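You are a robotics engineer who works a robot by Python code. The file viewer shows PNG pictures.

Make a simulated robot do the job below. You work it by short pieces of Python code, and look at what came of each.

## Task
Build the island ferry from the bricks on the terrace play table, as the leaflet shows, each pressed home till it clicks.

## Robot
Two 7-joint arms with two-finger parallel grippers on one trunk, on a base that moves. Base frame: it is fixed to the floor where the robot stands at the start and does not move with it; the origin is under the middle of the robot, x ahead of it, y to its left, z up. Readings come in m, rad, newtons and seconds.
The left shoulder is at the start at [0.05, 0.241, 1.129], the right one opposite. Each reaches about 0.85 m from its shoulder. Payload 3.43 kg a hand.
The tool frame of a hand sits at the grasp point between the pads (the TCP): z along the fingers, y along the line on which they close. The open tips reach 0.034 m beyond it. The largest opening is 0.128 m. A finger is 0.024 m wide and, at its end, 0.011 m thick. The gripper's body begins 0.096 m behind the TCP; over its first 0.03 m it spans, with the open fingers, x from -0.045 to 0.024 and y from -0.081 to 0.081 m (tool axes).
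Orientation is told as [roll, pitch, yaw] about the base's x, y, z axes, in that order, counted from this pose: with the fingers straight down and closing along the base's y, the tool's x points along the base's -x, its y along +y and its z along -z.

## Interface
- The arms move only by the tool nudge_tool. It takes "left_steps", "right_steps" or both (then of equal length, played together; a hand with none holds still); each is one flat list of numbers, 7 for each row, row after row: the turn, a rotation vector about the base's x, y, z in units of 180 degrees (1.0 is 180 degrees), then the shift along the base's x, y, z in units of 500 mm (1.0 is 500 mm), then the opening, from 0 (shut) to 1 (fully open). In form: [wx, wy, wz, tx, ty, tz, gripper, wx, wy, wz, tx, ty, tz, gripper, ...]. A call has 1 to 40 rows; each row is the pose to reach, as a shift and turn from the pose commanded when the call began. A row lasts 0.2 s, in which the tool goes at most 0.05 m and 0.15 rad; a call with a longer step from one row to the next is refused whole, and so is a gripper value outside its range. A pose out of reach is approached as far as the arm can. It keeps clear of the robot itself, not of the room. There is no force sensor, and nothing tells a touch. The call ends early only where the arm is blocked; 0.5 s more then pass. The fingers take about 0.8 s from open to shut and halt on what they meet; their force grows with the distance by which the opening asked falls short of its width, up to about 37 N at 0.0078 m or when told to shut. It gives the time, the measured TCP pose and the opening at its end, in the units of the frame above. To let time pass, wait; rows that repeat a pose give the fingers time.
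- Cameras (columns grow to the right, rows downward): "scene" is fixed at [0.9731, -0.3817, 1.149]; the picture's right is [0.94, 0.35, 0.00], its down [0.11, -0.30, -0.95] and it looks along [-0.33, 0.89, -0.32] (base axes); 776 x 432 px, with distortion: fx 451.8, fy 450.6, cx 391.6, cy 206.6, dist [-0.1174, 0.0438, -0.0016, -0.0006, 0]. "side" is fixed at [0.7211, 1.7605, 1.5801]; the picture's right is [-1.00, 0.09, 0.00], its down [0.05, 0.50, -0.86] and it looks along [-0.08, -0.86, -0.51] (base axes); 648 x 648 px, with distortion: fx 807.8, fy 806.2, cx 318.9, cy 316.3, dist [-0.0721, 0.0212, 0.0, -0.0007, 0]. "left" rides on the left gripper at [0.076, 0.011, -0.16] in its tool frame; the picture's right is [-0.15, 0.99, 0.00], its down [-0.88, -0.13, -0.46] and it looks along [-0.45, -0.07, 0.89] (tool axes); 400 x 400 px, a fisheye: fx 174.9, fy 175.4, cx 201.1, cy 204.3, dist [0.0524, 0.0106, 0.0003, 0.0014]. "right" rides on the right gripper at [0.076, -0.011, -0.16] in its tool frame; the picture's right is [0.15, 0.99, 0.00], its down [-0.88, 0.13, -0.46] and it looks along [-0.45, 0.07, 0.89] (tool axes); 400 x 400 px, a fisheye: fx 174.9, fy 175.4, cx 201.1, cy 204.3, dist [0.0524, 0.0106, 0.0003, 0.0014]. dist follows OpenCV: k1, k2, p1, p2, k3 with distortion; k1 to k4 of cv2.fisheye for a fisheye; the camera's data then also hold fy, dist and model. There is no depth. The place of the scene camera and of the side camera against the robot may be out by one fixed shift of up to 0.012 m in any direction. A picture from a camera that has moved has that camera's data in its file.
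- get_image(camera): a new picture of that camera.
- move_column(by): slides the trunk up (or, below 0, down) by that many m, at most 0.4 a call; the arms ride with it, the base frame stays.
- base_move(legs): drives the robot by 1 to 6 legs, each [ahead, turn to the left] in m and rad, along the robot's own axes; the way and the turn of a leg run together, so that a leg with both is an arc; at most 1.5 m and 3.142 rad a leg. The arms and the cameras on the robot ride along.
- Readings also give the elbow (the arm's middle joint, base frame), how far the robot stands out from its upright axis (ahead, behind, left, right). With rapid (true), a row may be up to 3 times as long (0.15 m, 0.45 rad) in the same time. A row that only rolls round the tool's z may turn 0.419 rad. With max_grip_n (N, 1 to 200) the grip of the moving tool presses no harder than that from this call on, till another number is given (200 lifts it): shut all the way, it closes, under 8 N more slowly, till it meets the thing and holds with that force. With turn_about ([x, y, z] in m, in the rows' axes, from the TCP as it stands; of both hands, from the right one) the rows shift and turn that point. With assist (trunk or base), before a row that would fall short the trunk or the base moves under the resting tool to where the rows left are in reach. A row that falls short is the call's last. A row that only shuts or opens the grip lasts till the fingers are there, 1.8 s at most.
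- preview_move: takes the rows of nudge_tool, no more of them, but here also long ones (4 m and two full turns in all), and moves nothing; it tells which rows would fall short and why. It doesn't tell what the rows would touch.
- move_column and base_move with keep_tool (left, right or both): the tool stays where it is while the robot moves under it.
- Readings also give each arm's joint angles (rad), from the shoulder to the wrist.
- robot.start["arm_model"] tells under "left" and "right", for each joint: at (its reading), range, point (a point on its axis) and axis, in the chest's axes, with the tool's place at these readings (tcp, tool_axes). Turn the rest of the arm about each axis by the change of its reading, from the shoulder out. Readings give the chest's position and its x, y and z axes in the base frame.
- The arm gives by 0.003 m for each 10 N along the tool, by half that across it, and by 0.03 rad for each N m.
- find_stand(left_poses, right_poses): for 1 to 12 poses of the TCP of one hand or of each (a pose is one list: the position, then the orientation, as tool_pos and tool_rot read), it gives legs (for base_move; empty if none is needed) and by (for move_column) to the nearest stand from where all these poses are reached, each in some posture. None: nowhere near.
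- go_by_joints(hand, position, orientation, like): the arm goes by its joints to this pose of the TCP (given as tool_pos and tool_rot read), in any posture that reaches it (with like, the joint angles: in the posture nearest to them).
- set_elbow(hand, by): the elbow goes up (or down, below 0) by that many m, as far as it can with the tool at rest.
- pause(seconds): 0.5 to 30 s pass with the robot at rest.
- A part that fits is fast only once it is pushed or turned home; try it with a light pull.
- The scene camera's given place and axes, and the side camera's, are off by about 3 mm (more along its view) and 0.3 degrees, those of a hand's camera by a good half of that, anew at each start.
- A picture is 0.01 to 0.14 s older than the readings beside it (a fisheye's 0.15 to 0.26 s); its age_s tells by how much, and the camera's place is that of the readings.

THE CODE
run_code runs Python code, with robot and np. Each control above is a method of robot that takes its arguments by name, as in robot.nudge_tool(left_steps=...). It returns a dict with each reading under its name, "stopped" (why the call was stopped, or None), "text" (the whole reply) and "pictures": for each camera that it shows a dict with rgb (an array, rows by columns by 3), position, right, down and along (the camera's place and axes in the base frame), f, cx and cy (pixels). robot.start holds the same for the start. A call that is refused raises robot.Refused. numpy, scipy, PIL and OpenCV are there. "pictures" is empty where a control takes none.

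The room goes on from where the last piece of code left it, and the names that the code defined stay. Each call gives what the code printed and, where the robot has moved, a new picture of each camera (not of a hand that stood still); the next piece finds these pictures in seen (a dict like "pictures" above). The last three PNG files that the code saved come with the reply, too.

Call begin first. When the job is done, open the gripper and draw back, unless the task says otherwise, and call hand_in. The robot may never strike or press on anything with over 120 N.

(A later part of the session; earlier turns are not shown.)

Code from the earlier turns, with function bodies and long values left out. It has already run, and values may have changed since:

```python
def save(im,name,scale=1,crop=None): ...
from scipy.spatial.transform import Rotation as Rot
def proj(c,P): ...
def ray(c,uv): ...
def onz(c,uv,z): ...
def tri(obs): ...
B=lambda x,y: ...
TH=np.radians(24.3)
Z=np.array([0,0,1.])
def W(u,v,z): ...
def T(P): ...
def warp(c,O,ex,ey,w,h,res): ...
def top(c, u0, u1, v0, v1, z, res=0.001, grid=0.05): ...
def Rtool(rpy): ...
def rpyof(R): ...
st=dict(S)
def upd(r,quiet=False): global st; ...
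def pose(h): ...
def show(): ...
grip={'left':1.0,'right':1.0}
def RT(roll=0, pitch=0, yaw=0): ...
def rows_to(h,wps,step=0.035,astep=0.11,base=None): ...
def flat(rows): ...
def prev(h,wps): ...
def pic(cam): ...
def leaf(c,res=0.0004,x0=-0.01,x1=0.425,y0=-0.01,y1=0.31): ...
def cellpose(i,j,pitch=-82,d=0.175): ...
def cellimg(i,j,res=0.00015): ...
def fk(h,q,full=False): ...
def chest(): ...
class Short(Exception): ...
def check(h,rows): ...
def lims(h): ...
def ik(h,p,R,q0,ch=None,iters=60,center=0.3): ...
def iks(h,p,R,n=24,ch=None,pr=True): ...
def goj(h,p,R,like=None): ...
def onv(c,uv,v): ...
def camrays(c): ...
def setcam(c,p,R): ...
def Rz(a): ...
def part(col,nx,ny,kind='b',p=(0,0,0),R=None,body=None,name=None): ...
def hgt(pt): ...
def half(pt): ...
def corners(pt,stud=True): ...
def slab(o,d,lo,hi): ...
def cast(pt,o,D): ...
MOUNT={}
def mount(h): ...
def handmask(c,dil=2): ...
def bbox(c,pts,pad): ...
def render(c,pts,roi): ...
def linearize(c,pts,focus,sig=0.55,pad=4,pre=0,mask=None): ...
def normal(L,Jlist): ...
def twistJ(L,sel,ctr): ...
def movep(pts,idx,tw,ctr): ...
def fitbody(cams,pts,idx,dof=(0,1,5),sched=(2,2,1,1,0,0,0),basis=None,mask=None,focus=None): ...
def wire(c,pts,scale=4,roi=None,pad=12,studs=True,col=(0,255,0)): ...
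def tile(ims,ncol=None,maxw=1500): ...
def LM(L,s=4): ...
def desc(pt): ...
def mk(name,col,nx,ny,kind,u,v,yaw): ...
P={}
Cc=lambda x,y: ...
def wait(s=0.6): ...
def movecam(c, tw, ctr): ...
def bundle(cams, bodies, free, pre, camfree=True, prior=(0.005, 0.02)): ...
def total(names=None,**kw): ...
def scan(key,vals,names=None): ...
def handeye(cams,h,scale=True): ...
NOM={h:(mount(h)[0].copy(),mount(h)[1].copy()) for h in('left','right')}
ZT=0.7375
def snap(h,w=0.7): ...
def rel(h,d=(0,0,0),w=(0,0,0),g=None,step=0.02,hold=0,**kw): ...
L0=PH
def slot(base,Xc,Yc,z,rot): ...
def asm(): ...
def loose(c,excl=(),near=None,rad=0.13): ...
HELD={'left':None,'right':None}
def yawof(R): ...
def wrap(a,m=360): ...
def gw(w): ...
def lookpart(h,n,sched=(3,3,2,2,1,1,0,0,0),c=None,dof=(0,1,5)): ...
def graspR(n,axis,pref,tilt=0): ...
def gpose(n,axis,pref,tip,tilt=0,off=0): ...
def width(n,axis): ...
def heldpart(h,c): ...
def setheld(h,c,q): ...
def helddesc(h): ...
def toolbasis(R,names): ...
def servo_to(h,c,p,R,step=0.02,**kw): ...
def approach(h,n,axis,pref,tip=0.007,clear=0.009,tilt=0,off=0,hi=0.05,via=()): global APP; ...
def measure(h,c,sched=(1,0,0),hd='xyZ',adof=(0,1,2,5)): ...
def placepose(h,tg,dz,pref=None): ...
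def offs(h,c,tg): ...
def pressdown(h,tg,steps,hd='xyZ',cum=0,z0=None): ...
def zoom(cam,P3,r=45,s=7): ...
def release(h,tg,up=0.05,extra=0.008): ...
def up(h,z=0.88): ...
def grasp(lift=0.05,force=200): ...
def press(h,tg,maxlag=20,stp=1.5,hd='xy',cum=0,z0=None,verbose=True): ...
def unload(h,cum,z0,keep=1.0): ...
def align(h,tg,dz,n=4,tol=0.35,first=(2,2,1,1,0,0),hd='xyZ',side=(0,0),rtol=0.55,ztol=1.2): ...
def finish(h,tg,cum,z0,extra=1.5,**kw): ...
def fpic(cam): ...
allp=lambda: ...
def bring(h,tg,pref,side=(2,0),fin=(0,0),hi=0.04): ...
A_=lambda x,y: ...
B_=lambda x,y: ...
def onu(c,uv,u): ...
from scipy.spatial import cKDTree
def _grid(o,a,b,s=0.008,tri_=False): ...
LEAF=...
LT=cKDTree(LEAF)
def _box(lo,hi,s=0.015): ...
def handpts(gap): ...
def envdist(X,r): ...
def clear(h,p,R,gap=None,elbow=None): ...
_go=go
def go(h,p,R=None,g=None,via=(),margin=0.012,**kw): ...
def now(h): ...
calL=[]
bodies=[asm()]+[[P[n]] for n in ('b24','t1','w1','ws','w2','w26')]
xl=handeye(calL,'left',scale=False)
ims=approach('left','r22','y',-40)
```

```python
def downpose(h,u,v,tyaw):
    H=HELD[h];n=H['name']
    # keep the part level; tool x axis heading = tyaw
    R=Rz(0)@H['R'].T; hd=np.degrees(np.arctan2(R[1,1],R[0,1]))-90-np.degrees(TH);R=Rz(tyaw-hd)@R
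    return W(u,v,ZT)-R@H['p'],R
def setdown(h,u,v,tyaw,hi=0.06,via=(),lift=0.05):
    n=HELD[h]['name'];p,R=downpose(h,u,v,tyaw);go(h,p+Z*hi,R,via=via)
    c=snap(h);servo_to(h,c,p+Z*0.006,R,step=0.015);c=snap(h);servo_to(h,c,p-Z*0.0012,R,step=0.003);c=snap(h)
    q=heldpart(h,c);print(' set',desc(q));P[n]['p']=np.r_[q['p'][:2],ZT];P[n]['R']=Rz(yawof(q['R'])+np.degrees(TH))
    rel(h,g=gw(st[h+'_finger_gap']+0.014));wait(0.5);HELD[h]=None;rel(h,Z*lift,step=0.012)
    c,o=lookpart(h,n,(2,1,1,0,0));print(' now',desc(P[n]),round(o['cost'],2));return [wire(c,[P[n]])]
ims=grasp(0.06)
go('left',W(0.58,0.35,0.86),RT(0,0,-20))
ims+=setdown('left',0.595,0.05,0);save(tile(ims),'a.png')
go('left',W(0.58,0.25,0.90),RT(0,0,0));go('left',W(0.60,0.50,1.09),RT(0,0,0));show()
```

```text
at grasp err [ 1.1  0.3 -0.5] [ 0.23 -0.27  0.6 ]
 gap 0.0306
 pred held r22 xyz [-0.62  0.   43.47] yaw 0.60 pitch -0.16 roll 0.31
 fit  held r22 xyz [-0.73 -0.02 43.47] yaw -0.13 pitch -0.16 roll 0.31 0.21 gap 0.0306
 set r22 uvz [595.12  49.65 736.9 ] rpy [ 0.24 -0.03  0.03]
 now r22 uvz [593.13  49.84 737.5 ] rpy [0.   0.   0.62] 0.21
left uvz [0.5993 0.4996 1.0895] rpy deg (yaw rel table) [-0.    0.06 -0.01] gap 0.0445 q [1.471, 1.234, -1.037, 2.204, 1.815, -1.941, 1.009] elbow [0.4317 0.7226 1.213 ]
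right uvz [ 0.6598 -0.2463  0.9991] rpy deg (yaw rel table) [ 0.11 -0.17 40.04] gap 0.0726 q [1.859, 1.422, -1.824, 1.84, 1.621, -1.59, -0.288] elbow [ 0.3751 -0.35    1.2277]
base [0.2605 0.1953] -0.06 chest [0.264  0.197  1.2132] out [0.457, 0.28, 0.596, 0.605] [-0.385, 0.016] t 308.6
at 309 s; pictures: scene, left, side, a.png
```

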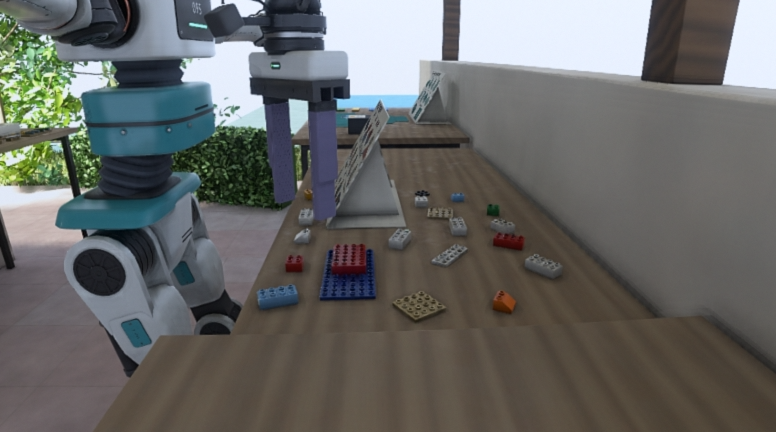

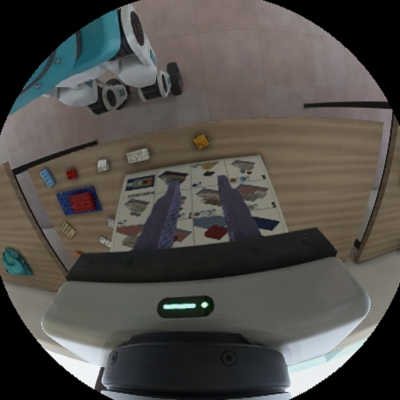

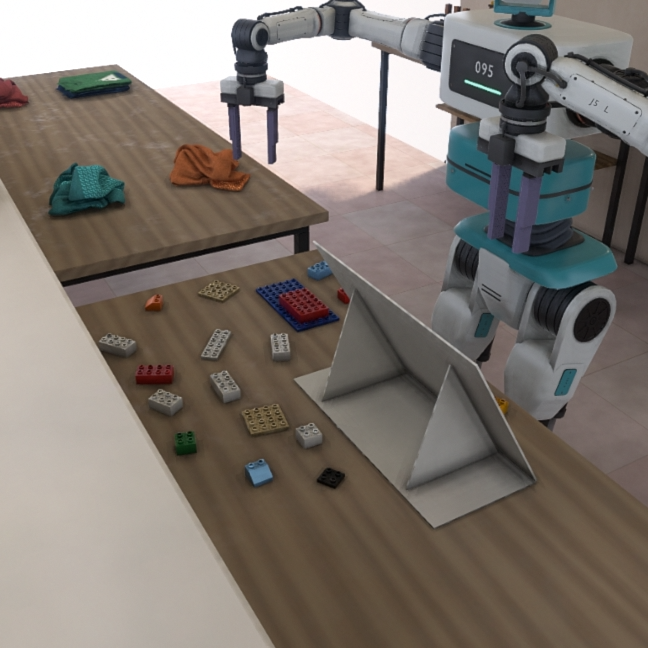

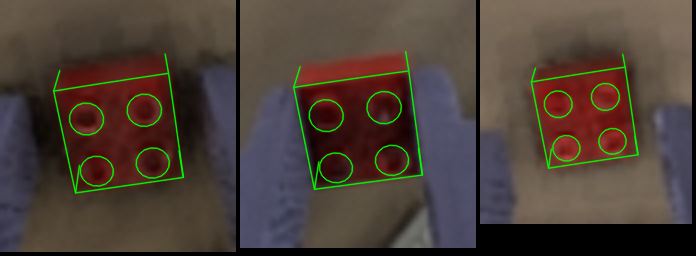

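```python
r=upd(robot.base_move(legs=[[0.125,0]]));show();print(r['text'][-300:])
go('right',W(0.85,-0.02,0.92),RT(0,0,20));show()
for n,ax,pref in (('r4','y',0),('r4','x',40),('w4','x',30),('w23','x',30),('w3','x',0),('os','y',-30)):
    for tilt in (0,-15,-25,-35):
        p,R=gpose(n,ax,pref,0.005,tilt);q,e,m,el=ik('right',p,R,st['right_joint angles'])
        print(n,ax,round(graspR(n,ax,pref)),tilt,round(e,3),round(q[3],2),T(el).round(2),clear('right',p,R,0.08,el))
```

```text
left uvz [0.7215 0.4983 1.0907] rpy deg (yaw rel table) [ 0.06  0.06 -0.01] gap 0.0445 q [1.473, 1.232, -1.038, 2.204, 1.813, -1.943, 1.012] elbow [0.5552 0.7246 1.2111]
right uvz [ 0.7822 -0.2474  0.9988] rpy deg (yaw rel table) [ 0.06  0.   39.87] gap 0.0726 q [1.859, 1.422, -1.824, 1.84, 1.621, -1.59, -0.288] elbow [ 0.4995 -0.348   1.2276]
base [0.3883 0.1949] 0.11 chest [0.3865 0.196  1.215 ] out [0.457, 0.28, 0.596, 0.605] [-0.386, 0.015] t 310.2
88]
right_elbow: [0.5984, -0.1116, 1.2276]
trunk travel left (down, up): [-0.386, 0.015]
robot x, y, heading: [0.2737, 0.3374, 0.426]
stands out: [0.457, 0.28, 0.596, 0.605]
chest position: [0.2716, 0.3377, 1.215]
chest axes: [[0.9129, 0.4083, -0.0005], [-0.4083, 0.9129, 0.0], [0.0004, 0.0002, 1.0]]
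left uvz [0.7215 0.4982 1.0909] rpy deg (yaw rel table) [ 0.17  0.   -0.12] gap 0.0445 q [1.482, 1.227, -1.033, 2.199, 1.822, -1.953, 1.014] elbow [0.5586 0.723  1.2113]
right uvz [ 0.8478 -0.017   0.9191] rpy deg (yaw rel table) [-0.11  0.11 20.16] gap 0.0726 q [1.649, 0.775, -1.852, 1.766, 1.581, -1.34, 0.628] elbow [ 0.6692 -0.2473  1.2255]
base [0.3888 0.1949] 0.11 chest [0.387  0.1967 1.2107] out [0.511, 0.28, 0.595, 0.513] [-0.386, 0.015] t 312.3
r4 y -28 0 0.057 0.04 [0.72 0.05 1.11] {'leaf': 0.181, 'wall': 0.084, 'ntab': 0.295, 'forearm': 0.117}
r4 y -28 -15 0.013 0.04 [0.71 0.07 1.11] {'leaf': 0.132, 'wall': 0.116, 'ntab': 0.315, 'forearm': 0.108}
r4 y -28 -25 0.0 0.52 [0.71 0.02 1.08] {'leaf': 0.115, 'wall': 0.129, 'ntab': 0.326, 'forearm': 0.1}
r4 y -28 -35 0.0 0.71 [0.7  0.   1.06] {'leaf': 0.078, 'wall': 0.129, 'ntab': 0.329, 'forearm': 0.073}
r4 x 62 0 0.057 0.04 [0.72 0.05 1.11] {'leaf': 0.214, 'wall': 0.07, 'ntab': 0.3, 'forearm': 0.117}
r4 x 62 -15 0.014 0.04 [0.72 0.02 1.11] {'leaf': 0.212, 'wall': 0.087, 'ntab': 0.252, 'forearm': 0.151}
r4 x 62 -25 0.0 0.49 [ 0.72 -0.06  1.08] {'leaf': 0.215, 'wall': 0.098, 'ntab': 0.222, 'forearm': 0.172}
r4 x 62 -35 0.0 0.68 [ 0.7  -0.1   1.05] {'leaf': 0.224, 'wall': 0.11, 'ntab': 0.187, 'forearm': 0.192}
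w4 x 34 0 0.063 0.04 [ 0.73 -0.01  1.11] {'leaf': 0.301, 'wall': 0.052, 'ntab': 0.184, 'forearm': 0.09}
w4 x 34 -15 0.005 0.06 [ 0.73 -0.03  1.11] {'leaf': 0.298, 'wall': 0.081, 'ntab': 0.163, 'forearm': 0.148}
w4 x 34 -25 0.0 0.71 [ 0.7  -0.13  1.07] {'leaf': 0.297, 'wall': 0.097, 'ntab': 0.146, 'forearm': 0.185}
w4 x 34 -35 0.0 0.91 [ 0.67 -0.17  1.06] {'leaf': 0.296, 'wall': 0.098, 'ntab': 0.124, 'forearm': 0.191}
w23 x 30 0 0.099 0.04 [0.7  0.08 1.12] {'leaf': 0.175, 'wall': 0.069, 'ntab': 0.389, 'forearm': 0.097}
w23 x 30 -15 0.036 0.04 [0.7  0.08 1.11] {'leaf': 0.154, 'wall': 0.1, 'ntab': 0.371, 'forearm': 0.098}
w23 x 30 -25 0.0 0.44 [0.71 0.02 1.08] {'leaf': 0.14, 'wall': 0.114, 'ntab': 0.358, 'forearm': 0.12}
w23 x 30 -35 0.0 0.82 [ 0.7  -0.05  1.05] {'leaf': 0.126, 'wall': 0.115, 'ntab': 0.338, 'forearm': 0.13}
w3 x -4 0 0.004 0.18 [0.7  0.08 1.11] {'leaf': 0.061, 'wall': 0.202, 'ntab': 0.397, 'forearm': 0.066}
w3 x -4 -15 0.0 0.94 [ 0.71 -0.01  1.07] {'leaf': 0.025, 'wall': 0.242, 'ntab': 0.402, 'forearm': 0.044}
w3 x -4 -25 0.0 1.15 [ 0.7  -0.03  1.05] {'leaf': -0.002, 'wall': 0.243, 'ntab': 0.402, 'forearm': 0.008}
w3 x -4 -35 0.0 1.27 [ 0.68 -0.04  1.02] {'leaf': -0.026, 'wall': 0.244, 'ntab': 0.402, 'forearm': -0.016}
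os y -31 0 0.0 0.92 [ 0.68 -0.2   1.1 ] {'leaf': 0.31, 'wall': 0.17, 'ntab': 0.072, 'forearm': 0.205}
os y -31 -15 0.0 1.32 [ 0.65 -0.23  1.09] {'leaf': 0.272, 'wall': 0.201, 'ntab': 0.077, 'forearm': 0.213}
os y -31 -25 0.0 1.48 [ 0.63 -0.24  1.07] {'leaf': 0.253, 'wall': 0.215, 'ntab': 0.08, 'forearm': 0.202}
os y -31 -35 0.0 1.58 [ 0.62 -0.24  1.05] {'leaf': 0.239, 'wall': 0.216, 'ntab': 0.08, 'forearm': 0.183}
at 312 s; pictures: scene, right, left, side
```

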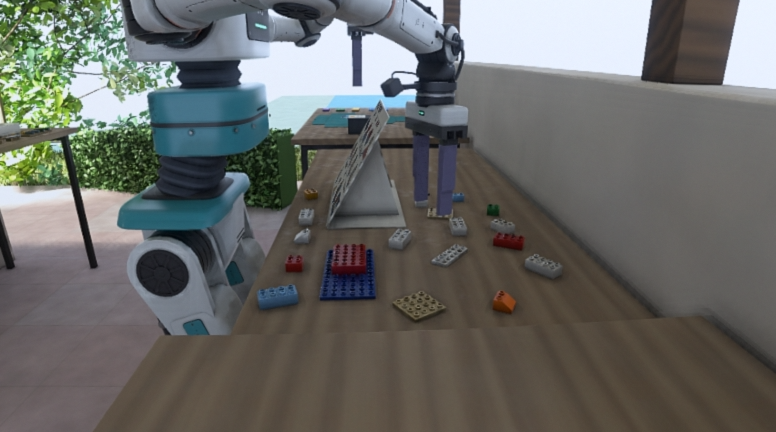

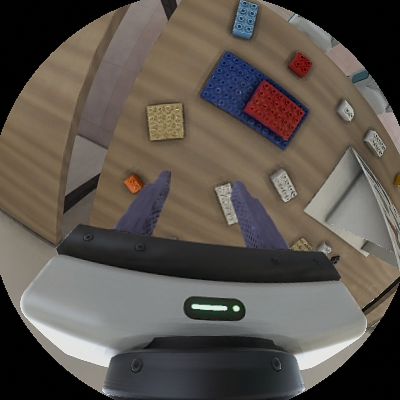

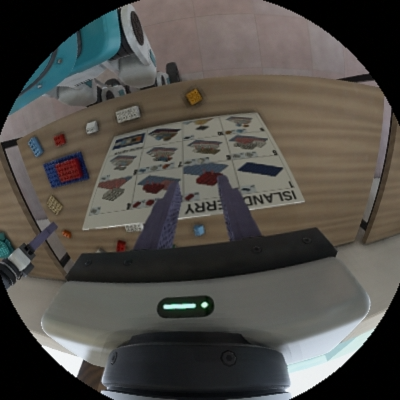

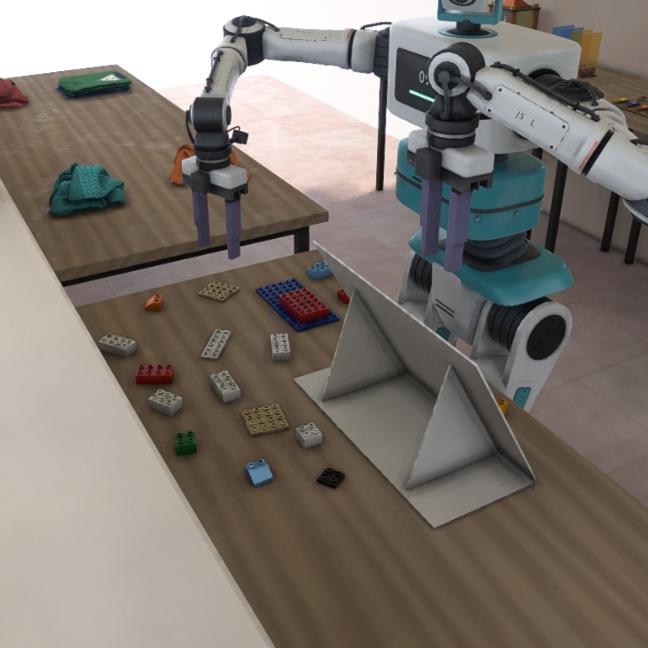

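```python
go('right',W(0.98,0.08,0.88),RT(0,-32,50))
ims=approach('right','r4','x',40,tip=0.003,tilt=-32,off=-0.004);print(now('right'));save(tile(ims),'a.png');show()
```

```text
go err mm [ 3.7 -1.9  0.9] deg 0.1 0.0001, 1.0]]
hi r4 uvz [1047.93  132.05  737.5 ] rpy [  0.     0.   -28.37] 0.15
lo r4 uvz [1047.25  131.03  737.5 ] rpy [  0.     0.   -28.12] 0.2
{'leaf': 0.212, 'wall': 0.104, 'ntab': 0.217, 'forearm': 0.182}
left uvz [0.7216 0.4984 1.0908] rpy deg (yaw rel table) [0.11 0.   0.11] gap 0.0445 q [1.492, 1.236, -1.061, 2.204, 1.817, -1.936, 1.009] elbow [0.5567 0.7233 1.2143]
right uvz [1.0405 0.1193 0.8018] rpy deg (yaw rel table) [  0.11 -31.57  61.87] gap 0.0825 q [1.199, 0.234, -1.569, 0.67, 1.836, -0.82, -0.846] elbow [ 0.7184 -0.0989  1.1046]
base [0.3889 0.1949] 0.11 chest [0.387  0.1958 1.215 ] out [0.714, 0.28, 0.596, 0.352] [-0.386, 0.015] t 317.7
at 318 s; pictures: scene, right, side, a.png
```

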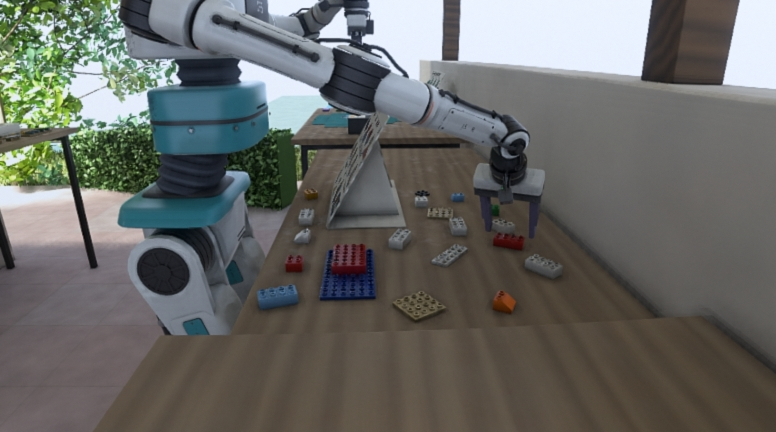

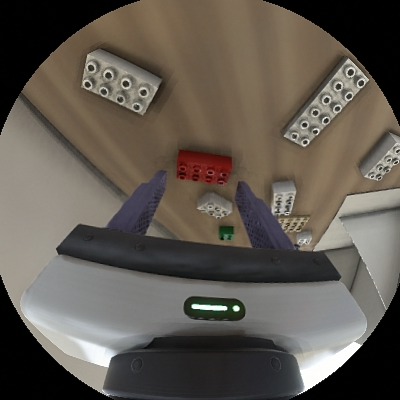

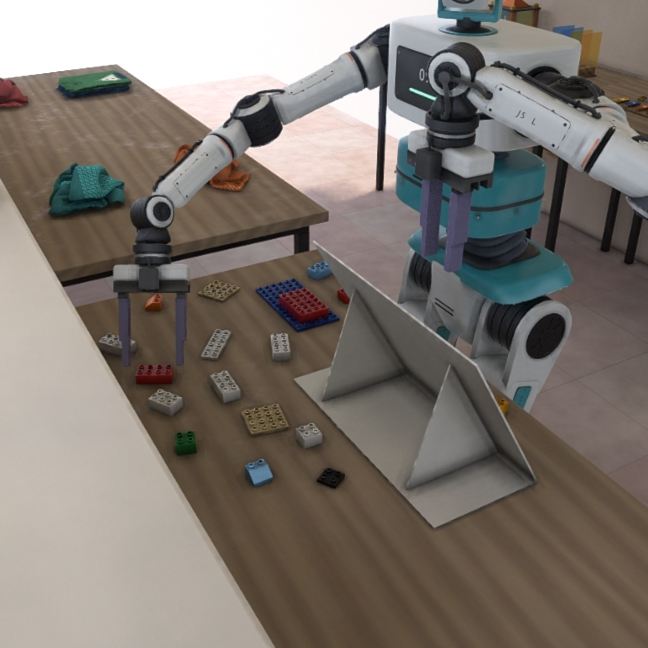

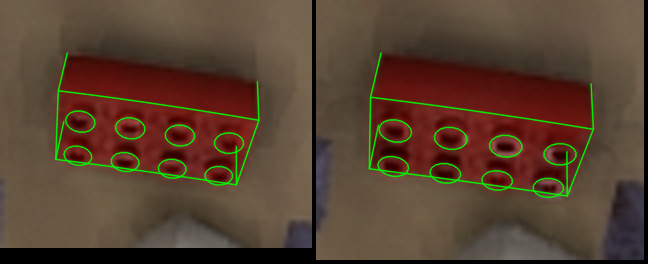

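```python
ims=grasp(0.06)
ims+=setdown('right',0.80,0.02,0)
go('right',W(0.95,-0.02,0.86),RT(0,-32,30))
ims+=approach('right','w4','x',30,tip=0.003,tilt=-30,off=-0.004);print(now('right'));save(tile(ims),'a.png')
```

```text
at grasp err [-0.3  0.5  0.8] [-0.07 -0.25 -0.1 ]
 gap 0.0627
 pred held r4 xyz [ 7.66 -0.   41.28] yaw -89.95 pitch 32.06 roll -0.30
 fit  held r4 xyz [ 6.77 -0.35 41.28] yaw -90.05 pitch 32.06 roll -0.24 0.25 gap 0.0627
 set r4 uvz [802.33  19.79 738.7 ] rpy [  0.22  -0.22 -90.36]
 now r4 uvz [802.64  20.83 737.5 ] rpy [  0.     0.   -90.13] 0.2
hi w4 uvz [1076.53    3.35  737.5 ] rpy [  0.     0.   -55.75] 0.24
lo w4 uvz [1076.59    2.83  737.5 ] rpy [  0.     0.   -55.67] 0.2
{'leaf': 0.292, 'wall': 0.092, 'ntab': 0.149, 'forearm': 0.198}
at 338 s; pictures: scene, right, side, a.png
```

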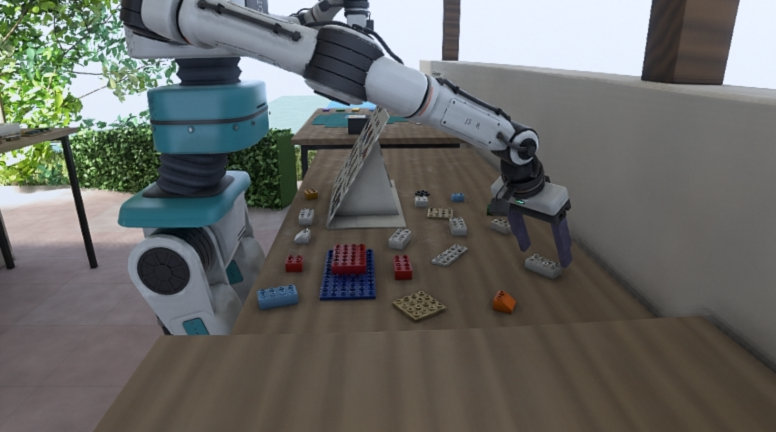

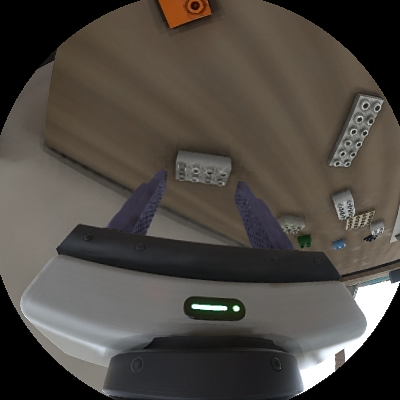

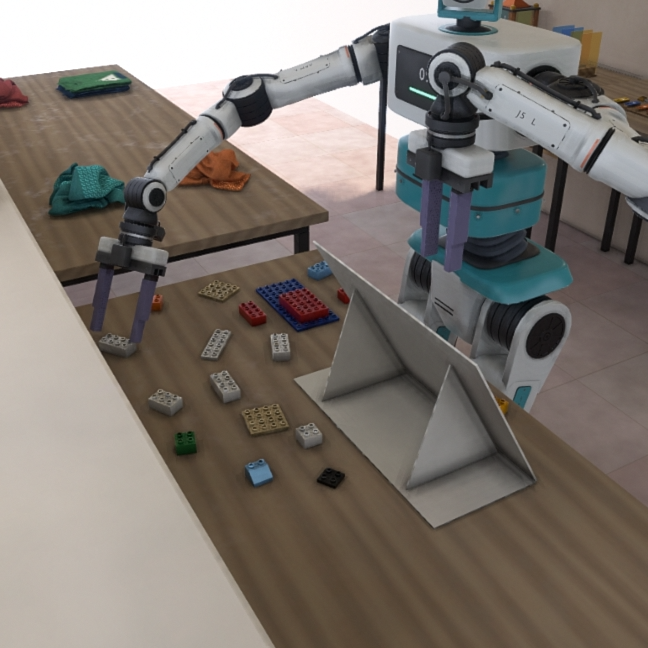

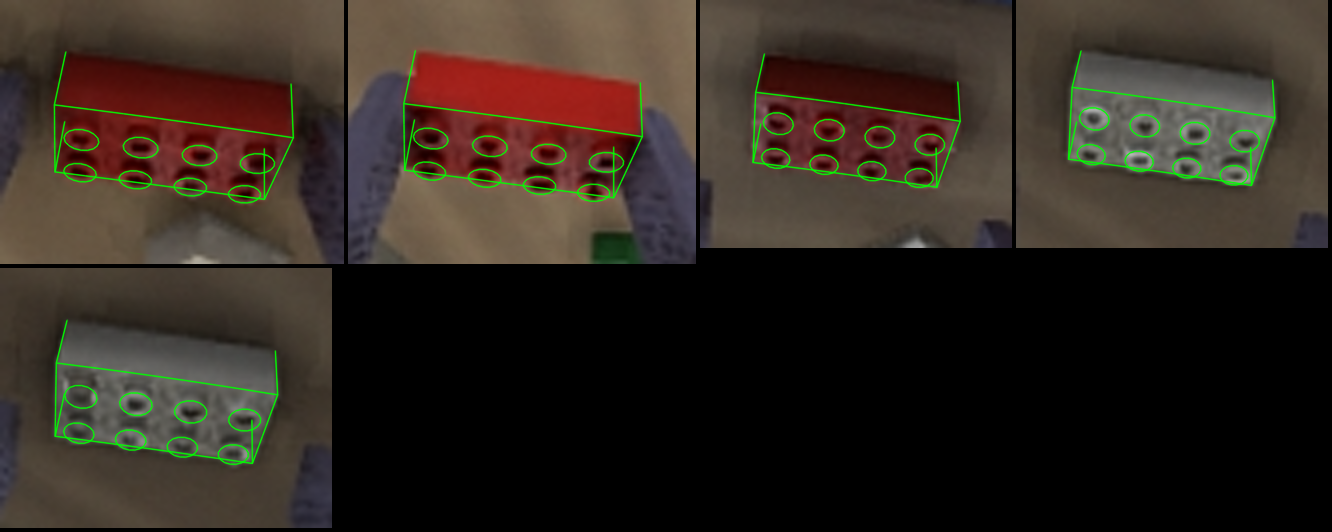

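```python
def fingerclear(p,R,gap,excl=(),extra=None):
    g=gap/2;pts=[]
    for s in(1,-1): pts+=[_box((-0.012,g,-0.03),(0.012,g+0.017,0.002),0.003)*[1,s,1],_box((-0.012,g,0),(0.012,g+0.0115,0.036),0.003)*[1,s,1]]
    X=p+np.vstack(pts)@R.T
    if extra is not None: X=np.vstack([X,extra])
    out={}
    for q in allp():
        if q['name'] in excl: continue
        L=(X-q['p'])@q['R'];a,b=half(q);hh=hgt(q)+0.0044
        out[q['name']]=round(float(np.linalg.norm(np.maximum(np.abs(L-[0,0,hh/2])-[a,b,hh/2],0),axis=1).min()*1000),1)
    return dict(sorted(out.items(),key=lambda k:k[1])[:3])
ims=grasp(0.06)
p,R=downpose('right',0.89,-0.03,0);print(fingerclear(p,R,0.078,['w4']))
ims+=setdown('right',0.89,-0.03,0)
go('right',W(0.98,0.12,0.86),RT(0,-33,30))
ims+=approach('right','w23','x',30,tip=0.003,tilt=-34,off=-0.004);print(now('right'));save(tile(ims),'a.png')
print(fingerclear(*gpose('w23','x',30,0.003,-34,-0.004),0.066,['w23']))
```

```text
at grasp err [-1.   0.1 -0.6] [ 0.17 -0.04 -0.47]
 at grasp err [-0.1  0.6 -0.8] [-0.25 -0.25  0.04]
 gap 0.0627
 pred held w4 xyz [ 8.18  0.   42.6 ] yaw -89.76 pitch 30.08 roll -0.40
 fit  held w4 xyz [ 8.1  -0.28 42.6 ] yaw -89.70 pitch 30.08 roll -0.43 0.25 gap 0.0627
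{'w26': 13.5, 't1': 32.0, 'r4': 46.2}
 set w4 uvz [889.75 -30.56 736.94] rpy [  0.    -0.04 -89.87]
 now w4 uvz [889.4  -29.49 737.5 ] rpy [  0.     0.   -89.45] 0.37
  go err mm [-2.8  3.1 -0.9] deg 0.29 0001, -0.0002, 1.0]]
hi w23 uvz [1060.28  219.6   737.5 ] rpy [  0.     0.   -59.75] 0.24
lo w23 uvz [1060.47  218.62  737.5 ] rpy [  0.     0.   -59.55] 0.21
{'leaf': 0.125, 'wall': 0.114, 'ntab': 0.35, 'forearm': 0.131}
{'w3': 40.9, 'g22': 58.4, 't2': 78.1}
at 359 s; pictures: scene, right, side, a.png
```

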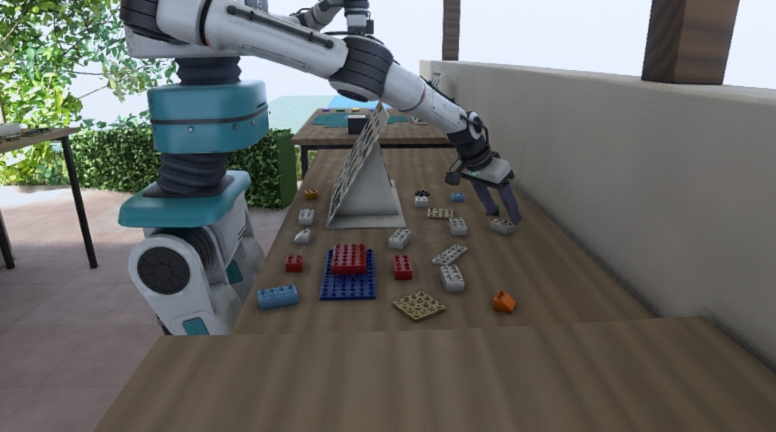

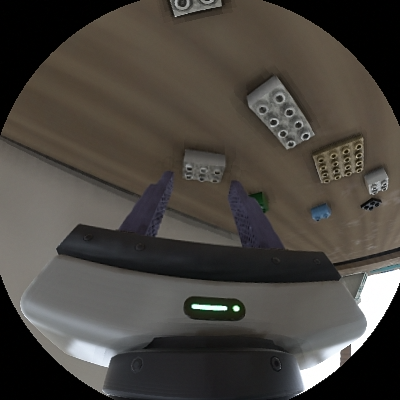

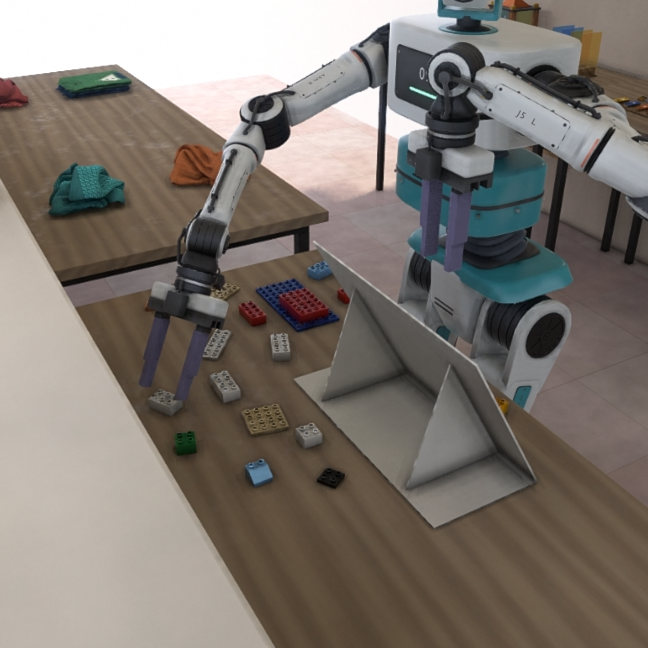

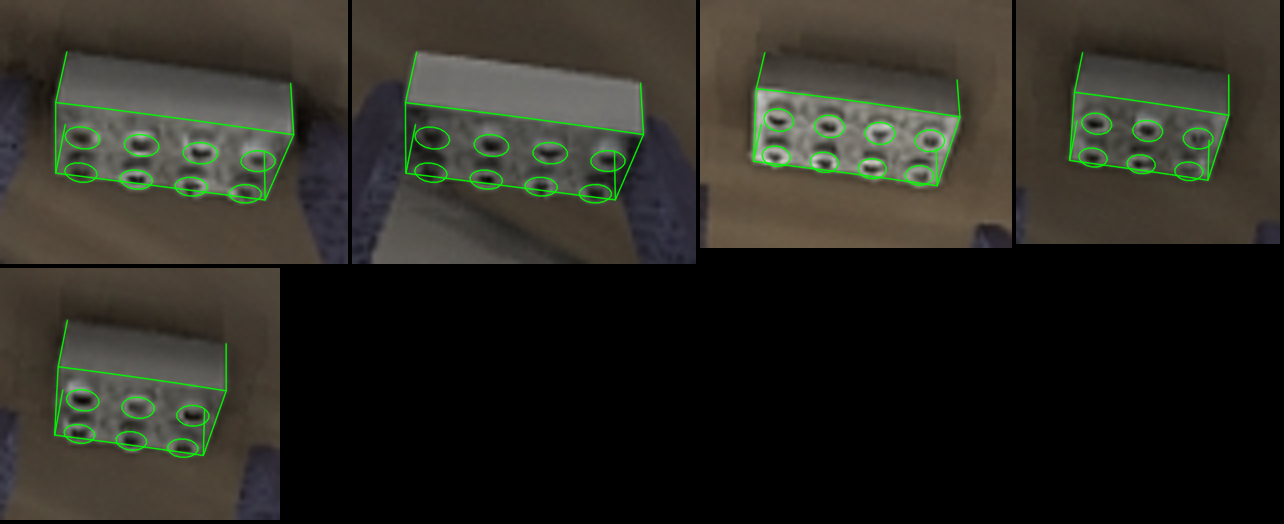

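```python
ims=grasp(0.06)
p,R=downpose('right',0.72,-0.132,10);print(fingerclear(p,R,0.062,['w23']),clear('right',p,R,0.06))
ims+=setdown('right',0.72,-0.132,10,via=[(W(0.92,0.0,0.85),pose('right')[1])]);save(tile(ims),'a.png');show()
for n,ax,pref in (('w3','y',90),('t2','x',90)):
    for tilt in (0,-15,-25,-35):
        p,R=gpose(n,ax,pref,0.003,tilt);q,e,m,el=ik('right',p,R,st['right_joint angles'])
        print(n,ax,round(graspR(n,ax,pref)),tilt,round(e,3),round(q[3],2),T(el).round(2),clear('right',p,R,0.08,el),fingerclear(p,R,width(n,ax)+0.018,[n]))
```

```text
at grasp err [-0.2 -0.  -0.2] [-0.07 -0.06 -0.01]
 gap 0.0465
 pred held w23 xyz [ 9.01  0.   41.84] yaw -89.95 pitch 34.02 roll -0.10
 fit  held w23 xyz [ 9.01 -0.19 41.84] yaw -90.07 pitch 34.02 roll -0.03 0.23 gap 0.0465
{'base': 10.3, 't1': 45.0, 'b24': 63.8} {'leaf': 0.316, 'wall': 0.469, 'ntab': 0.046}
 set w23 uvz [ 720.56 -130.97  737.61] rpy [  0.12  -0.38 -80.17]
 now w23 uvz [ 720.87 -130.87  737.5 ] rpy [  0.     0.   -79.82] 0.33
left uvz [0.7216 0.4984 1.0908] rpy deg (yaw rel table) [ 0.17  0.   -0.01] gap 0.0445 q [1.464, 1.237, -1.047, 2.21, 1.805, -1.93, 1.009] elbow [0.5554 0.7238 1.2169]
right uvz [ 0.7052 -0.135   0.8283] rpy deg (yaw rel table) [ -0.4  -34.15  10.13] gap 0.0605 q [1.11, 1.587, -2.061, 2.374, 0.045, -0.696, 1.381] elbow [ 0.4406 -0.3527  1.2063]
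base [0.3889 0.1949] 0.11 chest [0.387  0.196  1.2193] out [0.381, 0.28, 0.596, 0.614] [-0.39, 0.011] t 376.0
w3 y 86 0 0.037 0.04 [0.7  0.09 1.12] {'leaf': 0.104, 'wall': 0.173, 'ntab': 0.388, 'forearm': 0.065} {'t2': 65.4, 'w1': 81.4, 'w26': 85.5}
w3 y 86 -15 0.0 0.66 [ 0.71 -0.02  1.08] {'leaf': 0.104, 'wall': 0.175, 'ntab': 0.337, 'forearm': 0.127} {'t2': 65.8, 'w1': 77.8, 'w26': 80.9}
w3 y 86 -25 0.0 0.78 [ 0.71 -0.06  1.07] {'leaf': 0.119, 'wall': 0.177, 'ntab': 0.3, 'forearm': 0.16} {'t2': 66.6, 'w26': 75.2, 'w1': 75.8}
w3 y 86 -35 0.0 0.81 [ 0.71 -0.09  1.09] {'leaf': 0.13, 'wall': 0.178, 'ntab': 0.262, 'forearm': 0.194} {'w26': 67.4, 't2': 67.8, 'w1': 74.1}
t2 x 79 0 0.227 0.04 [0.69 0.09 1.11] {'leaf': 0.056, 'wall': 0.19, 'ntab': 0.494, 'forearm': 0.016} {'w22': 40.9, 'w3': 60.2, 'g22': 63.2}
t2 x 79 -15 0.06 0.19 [0.69 0.09 1.1 ] {'leaf': 0.056, 'wall': 0.197, 'ntab': 0.444, 'forearm': 0.028} {'w22': 41.3, 'w3': 53.2, 'g22': 65.2}
t2 x 79 -25 0.0 0.66 [0.7  0.02 1.07] {'leaf': 0.056, 'wall': 0.202, 'ntab': 0.405, 'forearm': 0.056} {'w22': 42.0, 'w3': 46.8, 'g22': 67.0}
t2 x 79 -35 0.0 0.82 [ 0.69 -0.02  1.05] {'leaf': 0.056, 'wall': 0.206, 'ntab': 0.37, 'forearm': 0.083} {'w3': 39.2, 'w22': 43.1, 'g22': 67.3}
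at 376 s; pictures: scene, right, side, a.png
```

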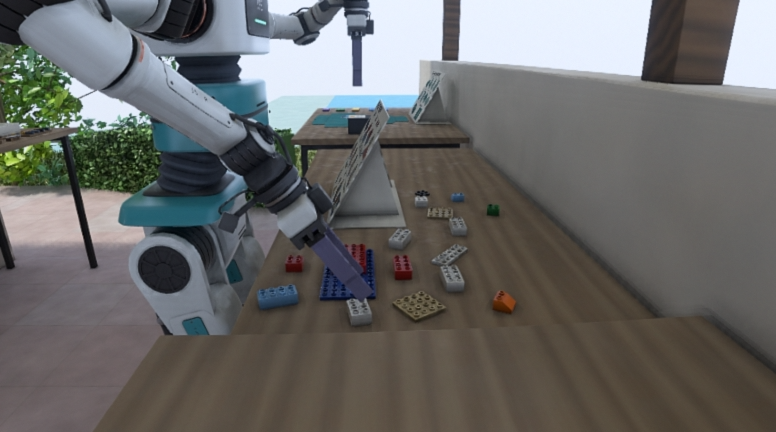

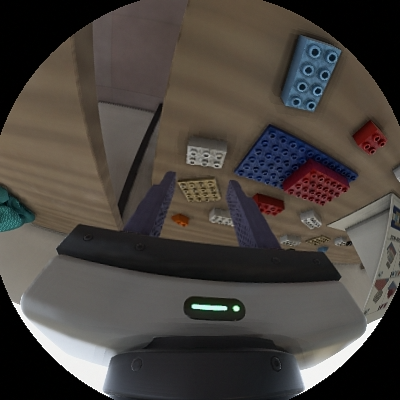

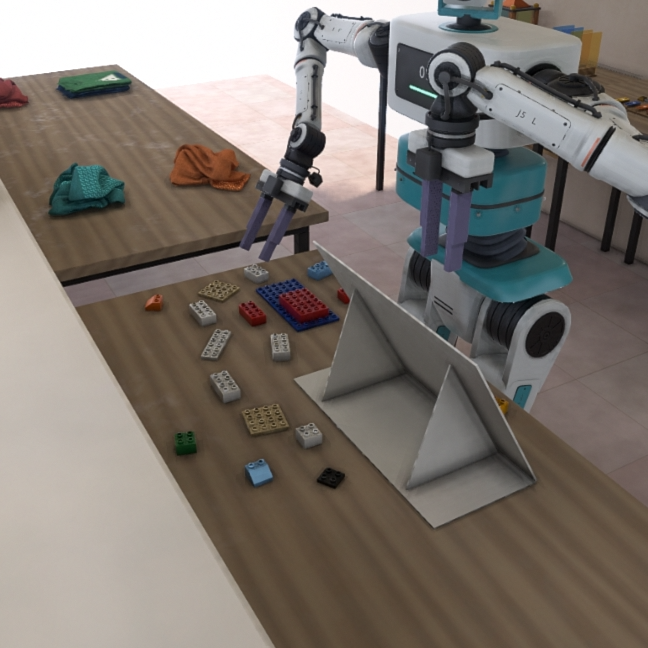

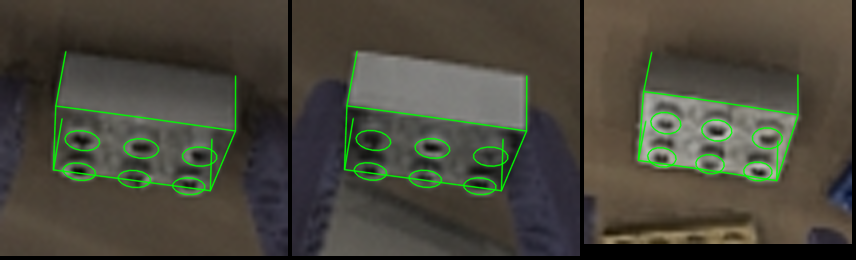

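```python
go('right',W(0.82,-0.05,0.88),RT(0,-22,50))
ims=approach('right','w3','y',90,tip=0.003,tilt=-22,off=-0.003);print(now('right'))
ims+=grasp(0.06)
p,R=downpose('right',0.705,0.172,90);print(fingerclear(p,R,0.046,['w3']),clear('right',p,R,0.06))
ims+=setdown('right',0.705,0.172,90,via=[(W(0.85,0.15,0.85),pose('right')[1])]);save(tile(ims),'a.png');show()
```

```text
hi w3 uvz [952.39 226.84 737.5 ] rpy [ 0.    0.   86.62] 0.37
lo w3 uvz [952.1  226.75 737.5 ] rpy [ 0.    0.   86.62] 0.51
{'leaf': 0.101, 'wall': 0.178, 'ntab': 0.324, 'forearm': 0.154}
 at grasp err [0.2 1.7 0.3] [ 0.16  0.21 -0.16]
 at grasp err [-0.1  0.3  0.1] [-0.29  0.03 -0.03]
 gap 0.0305
 pred held w3 xyz [ 5.52 -0.   41.84] yaw -0.08 pitch 22.26 roll 0.15
 fit  held w3 xyz [ 5.44 -0.15 41.84] yaw -0.13 pitch 22.26 roll 0.17 0.58 gap 0.0305
{'w1': 42.5, 'base': 42.8, 'r2': 50.4} {'leaf': 0.07, 'wall': 0.424, 'ntab': 0.267}
 set w3 uvz [704.61 172.9  736.78] rpy [ 0.03 -0.   90.28]
 now w3 uvz [705.4  171.74 737.5 ] rpy [ 0.    0.   90.34] 0.47
left uvz [0.7216 0.4984 1.0908] rpy deg (yaw rel table) [-0.    0.06 -0.01] gap 0.0445 q [1.468, 1.237, -1.045, 2.21, 1.806, -1.932, 1.009] elbow [0.5567 0.7253 1.2156]
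right uvz [0.7038 0.1604 0.8278] rpy deg (yaw rel table) [ -0.17 -22.46  90.29] gap 0.0445 q [1.34, 0.62, -1.95, 2.096, 1.124, -0.85, 0.012] elbow [ 0.6895 -0.2109  1.1507]
base [0.3889 0.1949] 0.11 chest [0.3868 0.1965 1.2181] out [0.383, 0.28, 0.596, 0.473] [-0.39, 0.011] t 398.5
at 398 s; pictures: scene, right, side, a.png
```

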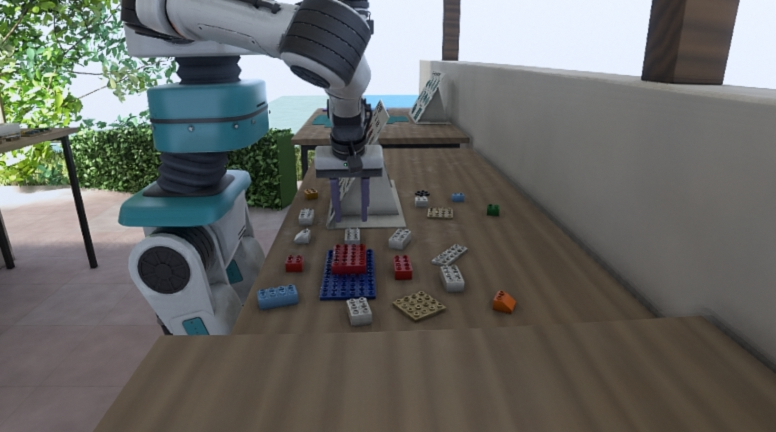

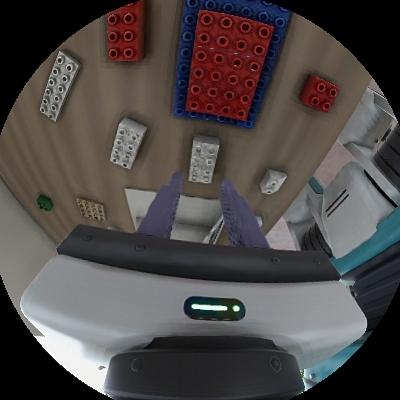

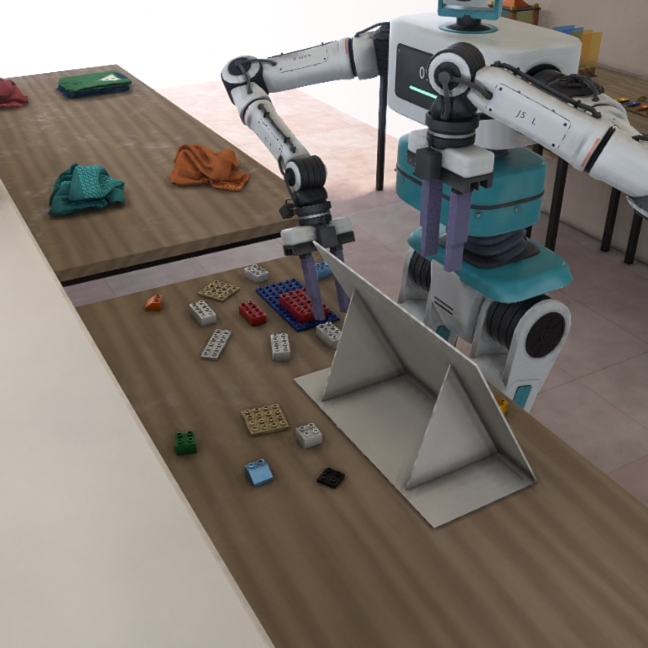

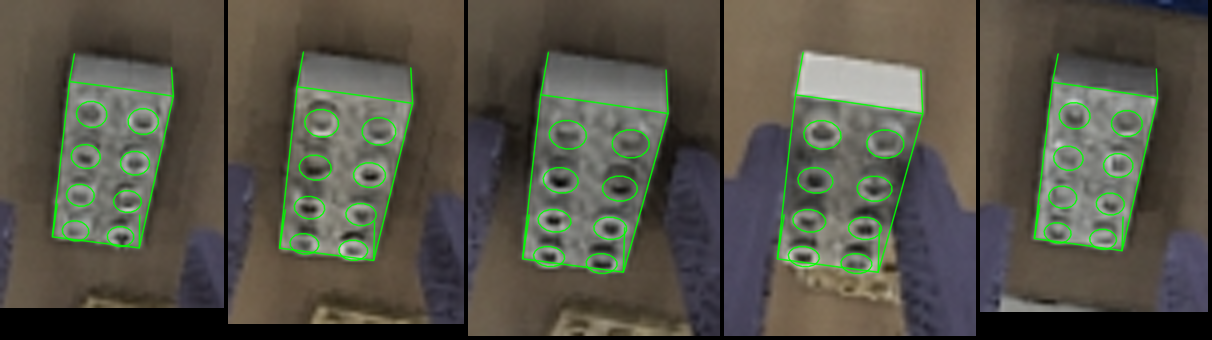

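```python
go('right',W(0.82,0.03,0.88),RT(0,0,30))
r=upd(robot.base_move(legs=[[-0.08,0]]));show()
ims=approach('right','r4','x',0);print(fingerclear(*gpose('r4','x',0,0.007),0.082,['r4']))
ims+=grasp();tg=(8,3,L0,90)
c,i3=bring('right',tg,90);e,w=offs('right',c,tg)
if np.abs(e[:2]).max()<0.7:
    c,cum,z0,click=press('right',tg,maxlag=17)
    if click: c,A,o=finish('right',tg,cum,z0);i3.append(wire(c,A,pad=5,studs=False))
save(tile(ims+i3),'a.png')
```

```text
left uvz [0.6435 0.4996 1.0906] rpy deg (yaw rel table) [ 0.06  0.06 -0.06] gap 0.0445 q [1.456, 1.243, -1.051, 2.215, 1.794, -1.92, 1.005] elbow [0.4753 0.723  1.221 ]
right uvz [0.7404 0.0297 0.8796] rpy deg (yaw rel table) [ 0.06  0.23 30.13] gap 0.0445 q [1.504, 0.677, -1.834, 1.81, 1.449, -1.29, 0.627] elbow [ 0.6075 -0.2241  1.2022]
base [0.3058 0.1964] -0.18 chest [0.3058 0.1974 1.2235] out [0.489, 0.28, 0.597, 0.487] [-0.395, 0.006] t 402.4
hi r4 uvz [802.02  20.07 737.5 ] rpy [  0.     0.   -90.35] 0.24
lo r4 uvz [801.4   20.32 737.5 ] rpy [  0.     0.   -91.04] 0.28
{'t1': 38.2, 'base': 40.8, 'w1': 48.3}
 at grasp err [-0.4  0.6  0.4] [ 0.12 -0.4   0.83]
 at grasp err [0.8 0.8 0. ] [-0.01 -0.01 -0.3 ]
 at grasp err [ 0. -1.  0.] [-0.02  0.03  0.26]
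 gap 0.0625
 pred held r4 xyz [-0.02  0.   42.97] yaw -89.74 pitch 0.03 roll -0.01
 fit  held r4 xyz [ 0.06 -0.34 42.97] yaw -89.87 pitch 0.03 roll -0.01 0.23 gap 0.0625
 off XYZ [ 1.86 -0.52 39.4 ] rot [0.11 0.12 0.09] | uvz [700.8   18.77 738.02] rpy [  0.     0.   -90.65] | r4 xyz [-0.2  -0.42 42.97] yaw -89.85 pitch 0.03 roll -0.01 0.24
 off XYZ [ 1.57  0.17 29.56] rot [0.08 0.06 0.06] | uvz [700.43  18.71 738.78] rpy [  0.     0.   -90.66] | r4 xyz [-0.16 -0.38 42.97] yaw -89.90 pitch 0.03 roll -0.01 0.35
 off XYZ [ 1.58  0.27 29.61] rot [0.08 0.06 0.08] | uvz [700.39  18.68 738.77] rpy [  0.     0.   -90.63] | r4 xyz [-0.13 -0.4  42.97] yaw -89.85 pitch 0.03 roll -0.01 0.34
 off XYZ [ 3.09 -0.21  7.41] rot [ 0.11  0.06 -0.05] | uvz [700.56  18.96 738.42] rpy [  0.     0.   -90.71] | r4 xyz [-0.16 -0.3  42.97] yaw -89.99 pitch 0.03 roll -0.01 0.34
 off XYZ [ 3.   -0.39  7.27] rot [ 0.11  0.08 -0.09] | uvz [700.71  18.97 738.57] rpy [  0.     0.   -90.68] | r4 xyz [-0.16 -0.28 42.97] yaw -90.01 pitch 0.03 roll -0.01 0.32
 off XYZ [-0.25 -0.21  8.21] rot [ 0.15  0.14 -0.04] | uvz [700.94  18.47 739.12] rpy [  0.     0.   -90.73] | r4 xyz [-0.18 -0.31 42.97] yaw -90.01 pitch 0.03 roll -0.01 0.29
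 off XYZ [-0.06 -0.2   7.1 ] rot [ 0.09  0.11 -0.07] | uvz [700.99  19.3  738.77] rpy [  0.     0.   -90.75] | r4 xyz [-0.19 -0.31 42.97] yaw -90.03 pitch 0.03 roll -0.01 0.31
 cmd 1.5 moved 2.8 lag -1.3 off [0.02 0.52 5.16] rot [ 0.1   0.12 -0.08] | uvz [701.08  19.2  738.36] | r4 xyz [-0.13 -0.27 42.97] yaw -9 0.0625
 cmd 3.0 moved 4.7 lag -1.7 off [-0.73 -0.23  3.65] rot [ 0.07  0.1  -0.05] | uvz [700.59  19.56 738.31] | r4 xyz [-0.14 -0.31 42.97] yaw -9 0.0625
 cmd 4.5 moved 4.8 lag -0.3 off [ 0.21 -0.18  2.85] rot [ 0.11  0.18 -0.1 ] | uvz [700.54  18.65 739.32] | r4 xyz [-0.12 -0.35 42.97] yaw -9 0.0625
 cmd 6.0 moved 5.2 lag 0.8 off [-0.42 -0.01  2.27] rot [0.1  0.13 0.09] | uvz [700.55  17.97 739.46] | r4 xyz [-0.14 -0.35 42.97] yaw -9 0.0625
 cmd 7.5 moved 6.1 lag 1.4 off [-0.4   0.01  2.2 ] rot [0.16 0.13 0.09] | uvz [700.63  18.68 737.92] | r4 xyz [-0.13 -0.36 42.97] yaw -9 0.0625
 cmd 9.0 moved 6.3 lag 2.7 off [-0.48 -0.01  1.94] rot [0.16 0.04 0.12] | uvz [700.68  18.51 738.03] | r4 xyz [-0.14 -0.35 42.97] yaw -9 0.0625
 cmd 10.5 moved 6.4 lag 4.1 off [-0.5   0.04  1.82] rot [0.15 0.03 0.12] | uvz [700.71  18.56 738.04] | r4 xyz [-0.14 -0.4  42.97] yaw -9 0.0625
 cmd 12.0 moved 6.5 lag 5.5 off [-0.44  0.02  1.74] rot [ 0.12 -0.06  0.1 ] | uvz [700.61  18.74 737.86] | r4 xyz [-0.14 -0.34 42.97] yaw -9 0.0625
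 cmd 13.5 moved 6.3 lag 7.2 off [-0.45  0.05  1.53] rot [ 0.12 -0.07  0.09] | uvz [700.65  18.41 738.11] | r4 xyz [-0.13 -0.39 42.97] yaw -9 0.0625
 cmd 15.0 moved 8.9 lag 6.1 off [-0.31 -0.1  -0.91] rot [ 0.09 -0.04  0.02] | uvz [701.05  19.22 738.38] | r4 xyz [-0.07 -0.26 42.97] yaw -9 0.0625
 cmd 16.5 moved 9.2 lag 7.3 off [-0.3  -0.06 -1.34] rot [-0.01 -0.06  0.03] | uvz [701.18  19.31 738.51] | r4 xyz [-0.03 -0.25 42.97] yaw -9 0.0625
 cmd 18.0 moved 9.2 lag 8.8 off [-0.3  -0.03 -1.31] rot [-0.01 -0.05  0.01] | uvz [701.15  19.3  738.43] | r4 xyz [-0.04 -0.27 42.97] yaw -9 0.0625
 cmd 19.5 moved 9.2 lag 10.3 off [-0.31 -0.09 -1.34] rot [-0.01 -0.06  0.03] | uvz [701.21  19.36 738.45] | r4 xyz [-0.04 -0.22 42.97] yaw -9 0.0625
 cmd 21.0 moved 9.2 lag 11.8 off [-0.29 -0.07 -1.33] rot [-0.   -0.06  0.02] | uvz [701.25  19.45 738.44] | r4 xyz [-0.03 -0.24 42.97] yaw -9 0.0625
 cmd 22.5 moved 9.3 lag 13.2 off [-0.3  -0.08 -1.34] rot [ 0.01 -0.07  0.03] | uvz [701.21  19.53 738.89] | r4 xyz [-0.04 -0.23 42.97] yaw -9 0.0625
 cmd 24.0 moved 9.3 lag 14.7 off [-0.32 -0.05 -1.42] rot [ 0.02 -0.17  0.04] | uvz [701.23  19.39 738.91] | r4 xyz [-0.04 -0.26 42.97] yaw -9 0.0625
 cmd 25.5 moved 9.8 lag 15.7 off [-0.44 -0.21 -2.15] rot [ 0.01 -0.21  0.07] | uvz [701.27  19.11 738.82] | r4 xyz [-0.04 -0.11 42.97] yaw -9 0.0623
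no click peak lag 15.7
at 441 s; pictures: scene, right, left, side, a.png
```

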